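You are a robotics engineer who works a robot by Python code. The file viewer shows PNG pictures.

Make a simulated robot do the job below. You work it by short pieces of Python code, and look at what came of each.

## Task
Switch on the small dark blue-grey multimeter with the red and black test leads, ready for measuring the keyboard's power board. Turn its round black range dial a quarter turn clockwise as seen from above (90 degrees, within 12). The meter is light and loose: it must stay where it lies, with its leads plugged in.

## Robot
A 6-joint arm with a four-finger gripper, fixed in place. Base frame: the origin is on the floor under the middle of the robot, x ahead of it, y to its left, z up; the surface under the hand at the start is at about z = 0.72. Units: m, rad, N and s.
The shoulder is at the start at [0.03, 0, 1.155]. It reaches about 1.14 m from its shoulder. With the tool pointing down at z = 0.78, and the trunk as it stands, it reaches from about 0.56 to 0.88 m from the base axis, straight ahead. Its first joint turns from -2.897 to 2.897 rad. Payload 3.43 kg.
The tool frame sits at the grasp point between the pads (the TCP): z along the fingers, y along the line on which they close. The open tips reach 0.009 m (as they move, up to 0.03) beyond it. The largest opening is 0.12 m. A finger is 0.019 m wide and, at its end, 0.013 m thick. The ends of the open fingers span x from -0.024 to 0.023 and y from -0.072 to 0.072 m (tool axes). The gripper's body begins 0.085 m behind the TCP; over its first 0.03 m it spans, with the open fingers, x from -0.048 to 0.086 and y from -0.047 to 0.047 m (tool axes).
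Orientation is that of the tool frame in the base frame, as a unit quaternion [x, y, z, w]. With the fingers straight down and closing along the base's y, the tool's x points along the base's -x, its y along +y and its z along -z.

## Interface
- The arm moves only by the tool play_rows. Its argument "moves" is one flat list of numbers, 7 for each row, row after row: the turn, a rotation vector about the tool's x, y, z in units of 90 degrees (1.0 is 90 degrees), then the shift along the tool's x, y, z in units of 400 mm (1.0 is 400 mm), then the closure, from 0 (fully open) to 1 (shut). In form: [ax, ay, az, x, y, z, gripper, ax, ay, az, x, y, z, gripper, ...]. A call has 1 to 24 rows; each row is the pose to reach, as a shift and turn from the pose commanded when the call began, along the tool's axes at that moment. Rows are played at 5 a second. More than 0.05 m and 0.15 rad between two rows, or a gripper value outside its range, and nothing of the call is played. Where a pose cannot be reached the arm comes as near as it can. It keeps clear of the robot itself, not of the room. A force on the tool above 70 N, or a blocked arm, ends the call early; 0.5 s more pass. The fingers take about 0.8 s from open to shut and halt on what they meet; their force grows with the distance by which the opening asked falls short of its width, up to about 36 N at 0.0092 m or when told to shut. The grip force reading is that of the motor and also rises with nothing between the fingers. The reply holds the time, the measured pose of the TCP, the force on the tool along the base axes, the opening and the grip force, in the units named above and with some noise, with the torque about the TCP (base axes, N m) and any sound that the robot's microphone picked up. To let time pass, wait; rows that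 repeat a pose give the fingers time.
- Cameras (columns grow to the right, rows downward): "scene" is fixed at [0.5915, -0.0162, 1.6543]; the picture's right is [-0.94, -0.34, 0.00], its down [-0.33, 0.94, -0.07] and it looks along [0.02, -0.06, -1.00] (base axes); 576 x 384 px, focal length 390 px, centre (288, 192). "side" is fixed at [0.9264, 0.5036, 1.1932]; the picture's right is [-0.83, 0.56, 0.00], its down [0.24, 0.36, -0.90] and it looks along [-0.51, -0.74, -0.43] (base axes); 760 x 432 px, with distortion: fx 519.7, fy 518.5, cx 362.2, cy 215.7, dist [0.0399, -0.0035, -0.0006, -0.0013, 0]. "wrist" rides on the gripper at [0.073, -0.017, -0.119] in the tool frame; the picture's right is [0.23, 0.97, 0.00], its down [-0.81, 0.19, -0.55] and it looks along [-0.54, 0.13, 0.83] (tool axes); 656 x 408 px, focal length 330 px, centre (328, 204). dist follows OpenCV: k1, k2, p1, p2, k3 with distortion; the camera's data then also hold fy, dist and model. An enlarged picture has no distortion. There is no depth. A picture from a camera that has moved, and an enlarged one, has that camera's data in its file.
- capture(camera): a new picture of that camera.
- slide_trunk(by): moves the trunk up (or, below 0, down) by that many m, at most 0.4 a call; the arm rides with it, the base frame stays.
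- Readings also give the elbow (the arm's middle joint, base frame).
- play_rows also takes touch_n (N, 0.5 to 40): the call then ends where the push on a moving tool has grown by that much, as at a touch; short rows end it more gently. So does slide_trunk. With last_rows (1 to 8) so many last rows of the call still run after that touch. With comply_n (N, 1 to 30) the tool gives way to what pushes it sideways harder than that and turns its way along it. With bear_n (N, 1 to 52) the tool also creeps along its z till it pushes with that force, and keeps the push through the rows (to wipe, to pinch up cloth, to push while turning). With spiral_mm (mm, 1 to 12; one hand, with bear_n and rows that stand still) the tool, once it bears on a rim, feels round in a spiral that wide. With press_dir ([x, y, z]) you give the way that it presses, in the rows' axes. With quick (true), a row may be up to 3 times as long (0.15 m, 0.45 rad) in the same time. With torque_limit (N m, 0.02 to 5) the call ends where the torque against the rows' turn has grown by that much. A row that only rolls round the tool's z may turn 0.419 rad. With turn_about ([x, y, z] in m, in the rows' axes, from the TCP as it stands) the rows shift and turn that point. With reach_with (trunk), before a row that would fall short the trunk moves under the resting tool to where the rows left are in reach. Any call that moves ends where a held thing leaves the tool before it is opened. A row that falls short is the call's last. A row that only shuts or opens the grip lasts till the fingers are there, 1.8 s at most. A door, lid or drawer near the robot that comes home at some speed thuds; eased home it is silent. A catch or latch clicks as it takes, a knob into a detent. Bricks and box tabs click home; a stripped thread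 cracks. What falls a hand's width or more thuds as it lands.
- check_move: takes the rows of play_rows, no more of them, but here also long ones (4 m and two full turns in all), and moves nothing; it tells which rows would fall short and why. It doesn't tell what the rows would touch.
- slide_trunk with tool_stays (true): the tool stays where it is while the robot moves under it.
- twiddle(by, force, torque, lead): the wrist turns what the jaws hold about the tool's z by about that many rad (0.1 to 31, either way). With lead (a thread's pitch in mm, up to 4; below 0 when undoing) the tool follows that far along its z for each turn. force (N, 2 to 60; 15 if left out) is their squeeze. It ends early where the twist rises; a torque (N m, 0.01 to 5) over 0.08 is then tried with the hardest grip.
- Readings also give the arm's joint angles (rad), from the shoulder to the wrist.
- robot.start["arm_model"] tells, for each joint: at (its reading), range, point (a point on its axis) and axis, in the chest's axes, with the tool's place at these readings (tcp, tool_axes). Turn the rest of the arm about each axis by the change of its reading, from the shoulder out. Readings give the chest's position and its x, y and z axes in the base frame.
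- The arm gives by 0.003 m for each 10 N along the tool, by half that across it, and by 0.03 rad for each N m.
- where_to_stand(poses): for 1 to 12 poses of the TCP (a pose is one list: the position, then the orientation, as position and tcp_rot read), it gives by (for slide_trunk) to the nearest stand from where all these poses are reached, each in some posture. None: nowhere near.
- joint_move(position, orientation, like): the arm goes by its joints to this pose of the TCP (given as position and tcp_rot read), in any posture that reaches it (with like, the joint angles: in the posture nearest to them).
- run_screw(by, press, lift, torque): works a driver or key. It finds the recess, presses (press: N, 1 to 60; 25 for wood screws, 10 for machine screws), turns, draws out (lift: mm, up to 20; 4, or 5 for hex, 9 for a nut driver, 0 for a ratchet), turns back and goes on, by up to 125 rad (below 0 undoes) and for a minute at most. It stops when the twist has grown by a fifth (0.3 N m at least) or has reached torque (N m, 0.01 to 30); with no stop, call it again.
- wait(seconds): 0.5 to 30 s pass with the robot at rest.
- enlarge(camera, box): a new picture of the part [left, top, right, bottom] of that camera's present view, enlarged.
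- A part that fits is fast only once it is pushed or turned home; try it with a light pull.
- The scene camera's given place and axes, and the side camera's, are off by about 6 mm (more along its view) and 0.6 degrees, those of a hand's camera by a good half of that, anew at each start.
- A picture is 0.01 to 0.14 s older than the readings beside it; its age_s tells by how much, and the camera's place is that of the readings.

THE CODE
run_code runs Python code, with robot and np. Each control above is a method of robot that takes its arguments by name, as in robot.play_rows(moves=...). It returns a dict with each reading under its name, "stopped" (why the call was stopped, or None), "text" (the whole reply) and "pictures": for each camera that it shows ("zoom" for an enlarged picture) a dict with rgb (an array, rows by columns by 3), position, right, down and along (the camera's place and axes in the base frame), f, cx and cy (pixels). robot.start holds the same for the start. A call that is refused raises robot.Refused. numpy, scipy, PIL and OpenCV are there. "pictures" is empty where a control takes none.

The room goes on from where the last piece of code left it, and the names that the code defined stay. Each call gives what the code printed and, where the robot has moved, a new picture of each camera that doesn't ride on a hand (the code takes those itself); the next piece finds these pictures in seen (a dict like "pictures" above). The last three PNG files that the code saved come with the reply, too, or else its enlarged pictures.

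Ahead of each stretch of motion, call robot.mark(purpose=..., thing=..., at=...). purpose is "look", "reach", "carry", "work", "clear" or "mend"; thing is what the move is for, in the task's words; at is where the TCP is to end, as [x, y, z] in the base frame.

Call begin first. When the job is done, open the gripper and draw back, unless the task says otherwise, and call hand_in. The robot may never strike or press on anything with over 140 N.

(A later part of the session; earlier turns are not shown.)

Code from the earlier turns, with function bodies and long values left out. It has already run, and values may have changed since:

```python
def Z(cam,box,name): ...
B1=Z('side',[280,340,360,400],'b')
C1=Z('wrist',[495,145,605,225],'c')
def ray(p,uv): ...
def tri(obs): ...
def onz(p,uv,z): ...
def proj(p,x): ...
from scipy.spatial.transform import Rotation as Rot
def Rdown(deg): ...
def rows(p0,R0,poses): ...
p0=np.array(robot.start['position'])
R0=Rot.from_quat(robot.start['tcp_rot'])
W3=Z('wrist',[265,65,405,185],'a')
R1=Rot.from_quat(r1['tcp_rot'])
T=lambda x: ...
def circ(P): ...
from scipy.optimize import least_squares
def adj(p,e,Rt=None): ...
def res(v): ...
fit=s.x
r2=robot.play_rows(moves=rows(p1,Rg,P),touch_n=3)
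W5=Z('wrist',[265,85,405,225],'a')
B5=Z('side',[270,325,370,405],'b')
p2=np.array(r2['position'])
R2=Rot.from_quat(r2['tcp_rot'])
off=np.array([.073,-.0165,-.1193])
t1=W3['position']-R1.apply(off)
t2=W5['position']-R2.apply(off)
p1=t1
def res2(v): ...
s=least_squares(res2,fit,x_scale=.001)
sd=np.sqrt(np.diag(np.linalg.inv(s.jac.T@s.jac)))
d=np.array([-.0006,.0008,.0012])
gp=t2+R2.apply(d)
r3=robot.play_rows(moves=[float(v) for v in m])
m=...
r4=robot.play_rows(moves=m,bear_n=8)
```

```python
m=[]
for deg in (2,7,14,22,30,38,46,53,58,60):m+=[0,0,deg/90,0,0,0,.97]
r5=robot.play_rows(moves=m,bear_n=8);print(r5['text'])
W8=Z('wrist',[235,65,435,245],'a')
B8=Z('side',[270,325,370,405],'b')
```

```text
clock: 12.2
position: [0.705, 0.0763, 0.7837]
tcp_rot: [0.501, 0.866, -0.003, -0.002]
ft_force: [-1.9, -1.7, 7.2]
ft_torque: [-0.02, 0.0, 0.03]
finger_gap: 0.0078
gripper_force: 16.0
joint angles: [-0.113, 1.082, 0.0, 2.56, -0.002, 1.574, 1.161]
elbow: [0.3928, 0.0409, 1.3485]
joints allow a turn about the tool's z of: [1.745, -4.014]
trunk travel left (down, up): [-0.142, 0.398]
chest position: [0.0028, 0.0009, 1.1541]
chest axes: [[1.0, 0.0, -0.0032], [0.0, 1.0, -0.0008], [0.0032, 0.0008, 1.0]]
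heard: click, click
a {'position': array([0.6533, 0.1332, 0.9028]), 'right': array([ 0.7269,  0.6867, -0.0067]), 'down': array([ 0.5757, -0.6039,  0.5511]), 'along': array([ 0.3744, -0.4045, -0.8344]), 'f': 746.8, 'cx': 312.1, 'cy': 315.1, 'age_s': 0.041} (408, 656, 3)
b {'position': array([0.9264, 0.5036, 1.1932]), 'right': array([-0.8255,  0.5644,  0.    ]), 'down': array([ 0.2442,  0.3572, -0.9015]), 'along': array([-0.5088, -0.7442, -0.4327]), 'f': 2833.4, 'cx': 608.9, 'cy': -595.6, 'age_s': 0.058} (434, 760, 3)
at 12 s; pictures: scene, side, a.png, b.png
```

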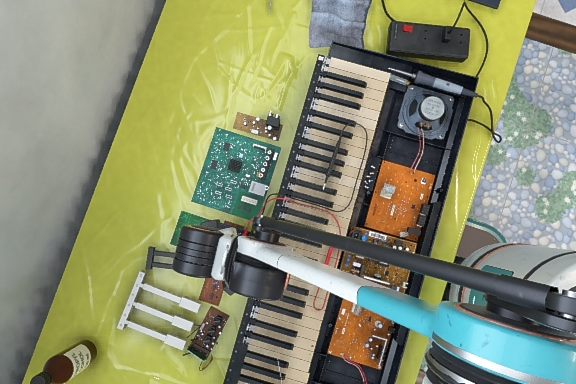

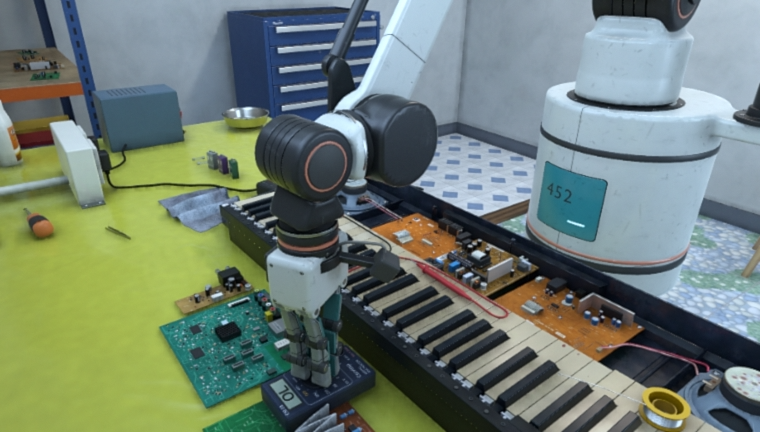

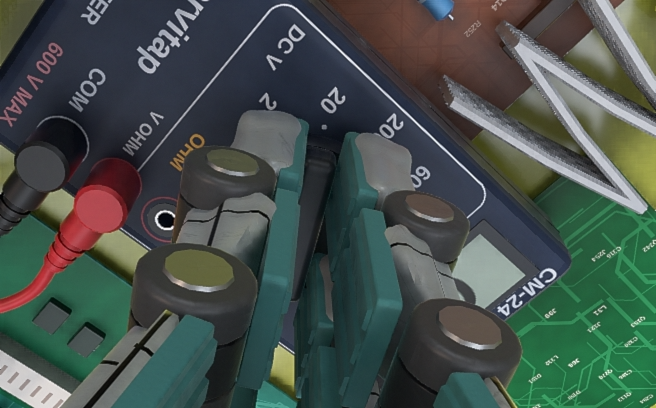

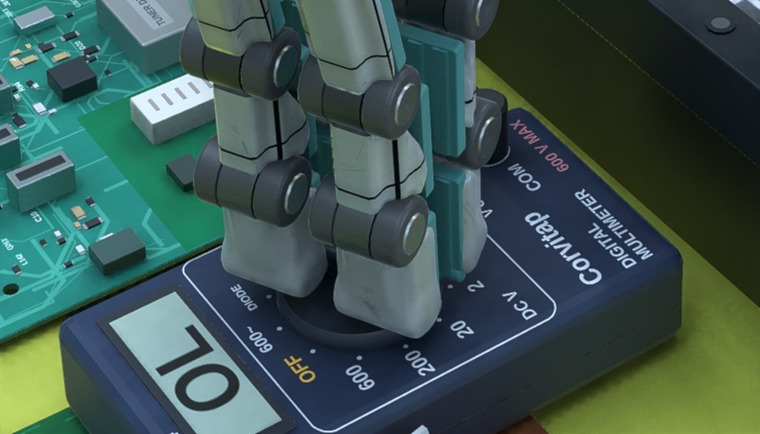

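```python
robot.mark(purpose='clear',thing='range dial of the multimeter',at=[0.705,0.0763,0.93])
m=[]
for up,g in ((.002,.94),(.002,.84),(.008,.84),(.02,.84),(.04,.82),(.064,.72),(.09,.55),(.114,.36),(.133,.18),(.145,.05),(.15,0)):m+=[0,0,0,0,0,-up/.4,g]
r6=robot.play_rows(moves=m);print(r6['text'])
w=robot.capture(camera='wrist')['pictures']['wrist'];u=proj(w,[.7,.075,.755]);print(u)
W9=Z('wrist',[int(u[0]-95),max(0,int(u[1]-60)),int(u[0]+95),max(0,int(u[1]-60))+120],'a')
B9=Z('side',[250,325,390,432],'b')
B10=Z('side',[280,340,360,400],'c')
```

```text
clock: 15.0
position: [0.7046, 0.0787, 0.93]
tcp_rot: [0.5, 0.866, -0.002, 0.001]
ft_force: [0.6, -0.2, -0.4]
ft_torque: [-0.02, -0.02, 0.0]
finger_gap: 0.1197
gripper_force: 0.1
joint angles: [-0.117, 0.803, 0.0, 2.339, -0.003, 1.567, 1.164]
elbow: [0.3285, 0.0356, 1.4422]
joints allow a turn about the tool's z of: [1.745, -4.014]
trunk travel left (down, up): [-0.142, 0.398]
chest position: [0.0046, 0.0012, 1.1535]
chest axes: [[1.0, 0.0, -0.0037], [0.0, 1.0, -0.001], [0.0037, 0.001, 1.0]]
[321.56    88.8716]
a {'position': array([0.6527, 0.1347, 1.049 ]), 'right': array([ 0.7286,  0.6849, -0.0028]), 'down': array([ 0.5707, -0.6048,  0.5553]), 'along': array([ 0.3787, -0.4062, -0.8316]), 'f': 1120.2, 'cx': 351.8, 'cy': 598.4, 'age_s': 0.046} (408, 656, 3)
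b {'position': array([0.9264, 0.5036, 1.1932]), 'right': array([-0.8255,  0.5644,  0.    ]), 'down': array([ 0.2442,  0.3572, -0.9015]), 'along': array([-0.5088, -0.7442, -0.4327]), 'f': 2122.3, 'cx': 551.3, 'cy': -445.8, 'age_s': 0.063} (434, 760, 3)
c {'position': array([0.9264, 0.5036, 1.1932]), 'right': array([-0.8255,  0.5644,  0.    ]), 'down': array([ 0.2442,  0.3572, -0.9015]), 'along': array([-0.5088, -0.7442, -0.4327]), 'f': 3779.2, 'cx': 685.4, 'cy': -903.4, 'age_s': 0.063} (434, 760, 3)
at 15 s; pictures: scene, side, a.png, b.png, c.png
```

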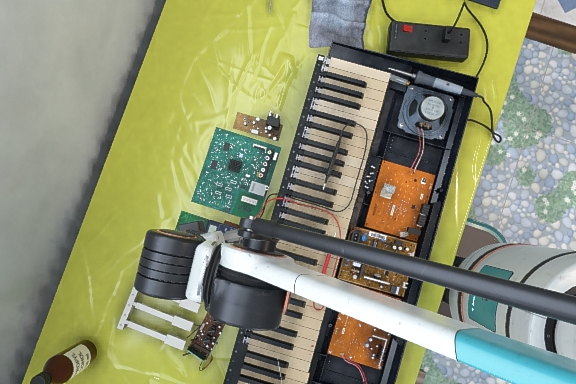

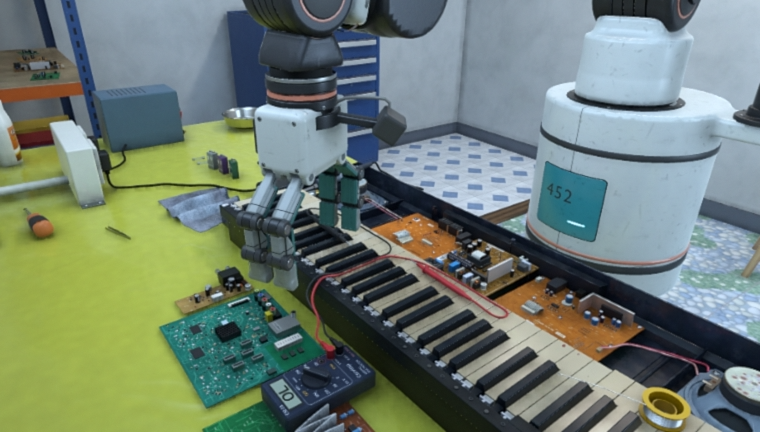

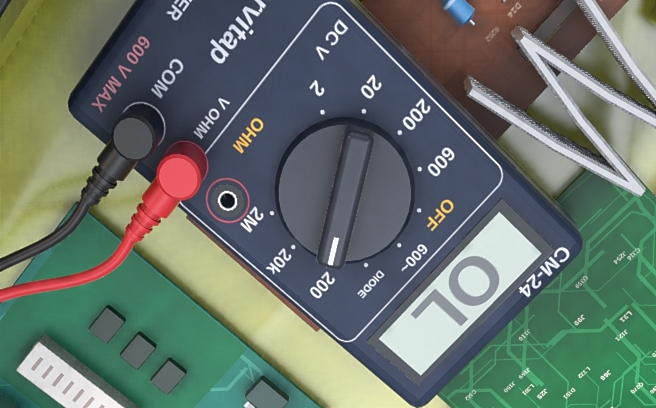

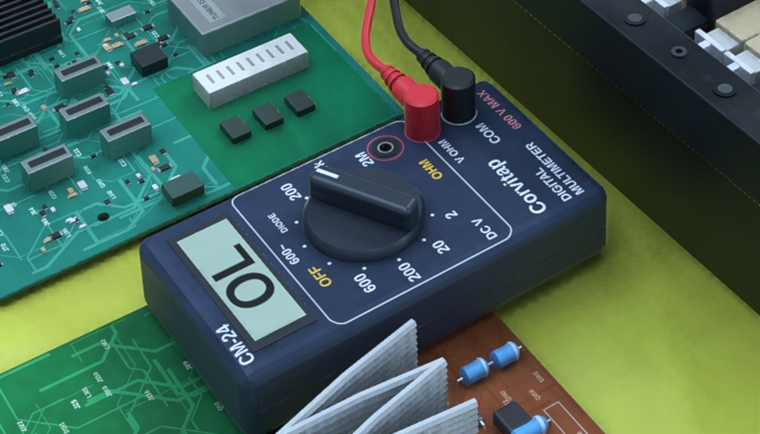

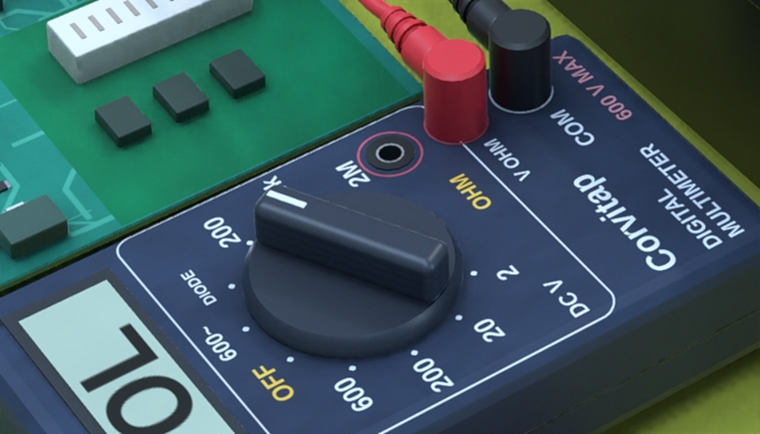

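```python
e1=onz(W9,(330,266),.7625);e2=onz(W9,(358,135),.7625);print('bar now',np.degrees(np.arctan2(*(e1-e2)[[1,0]])),'was 30.9 (wrist camera)')
print('meter shift',onz(B10,(390,152),.75)-onz(B1,(385,149),.75),onz(B10,(353,368),.75)-onz(B1,(349,365),.75))
```

```text
bar now -59.38084180541553 was 30.9 (wrist camera)
meter shift [-0.0003  0.0011  0.    ] [-0.0002  0.0009  0.    ]
at 15 s; pictures: none, as the robot has not moved
```

Request:
hand_in()

```text
Handed in.
```

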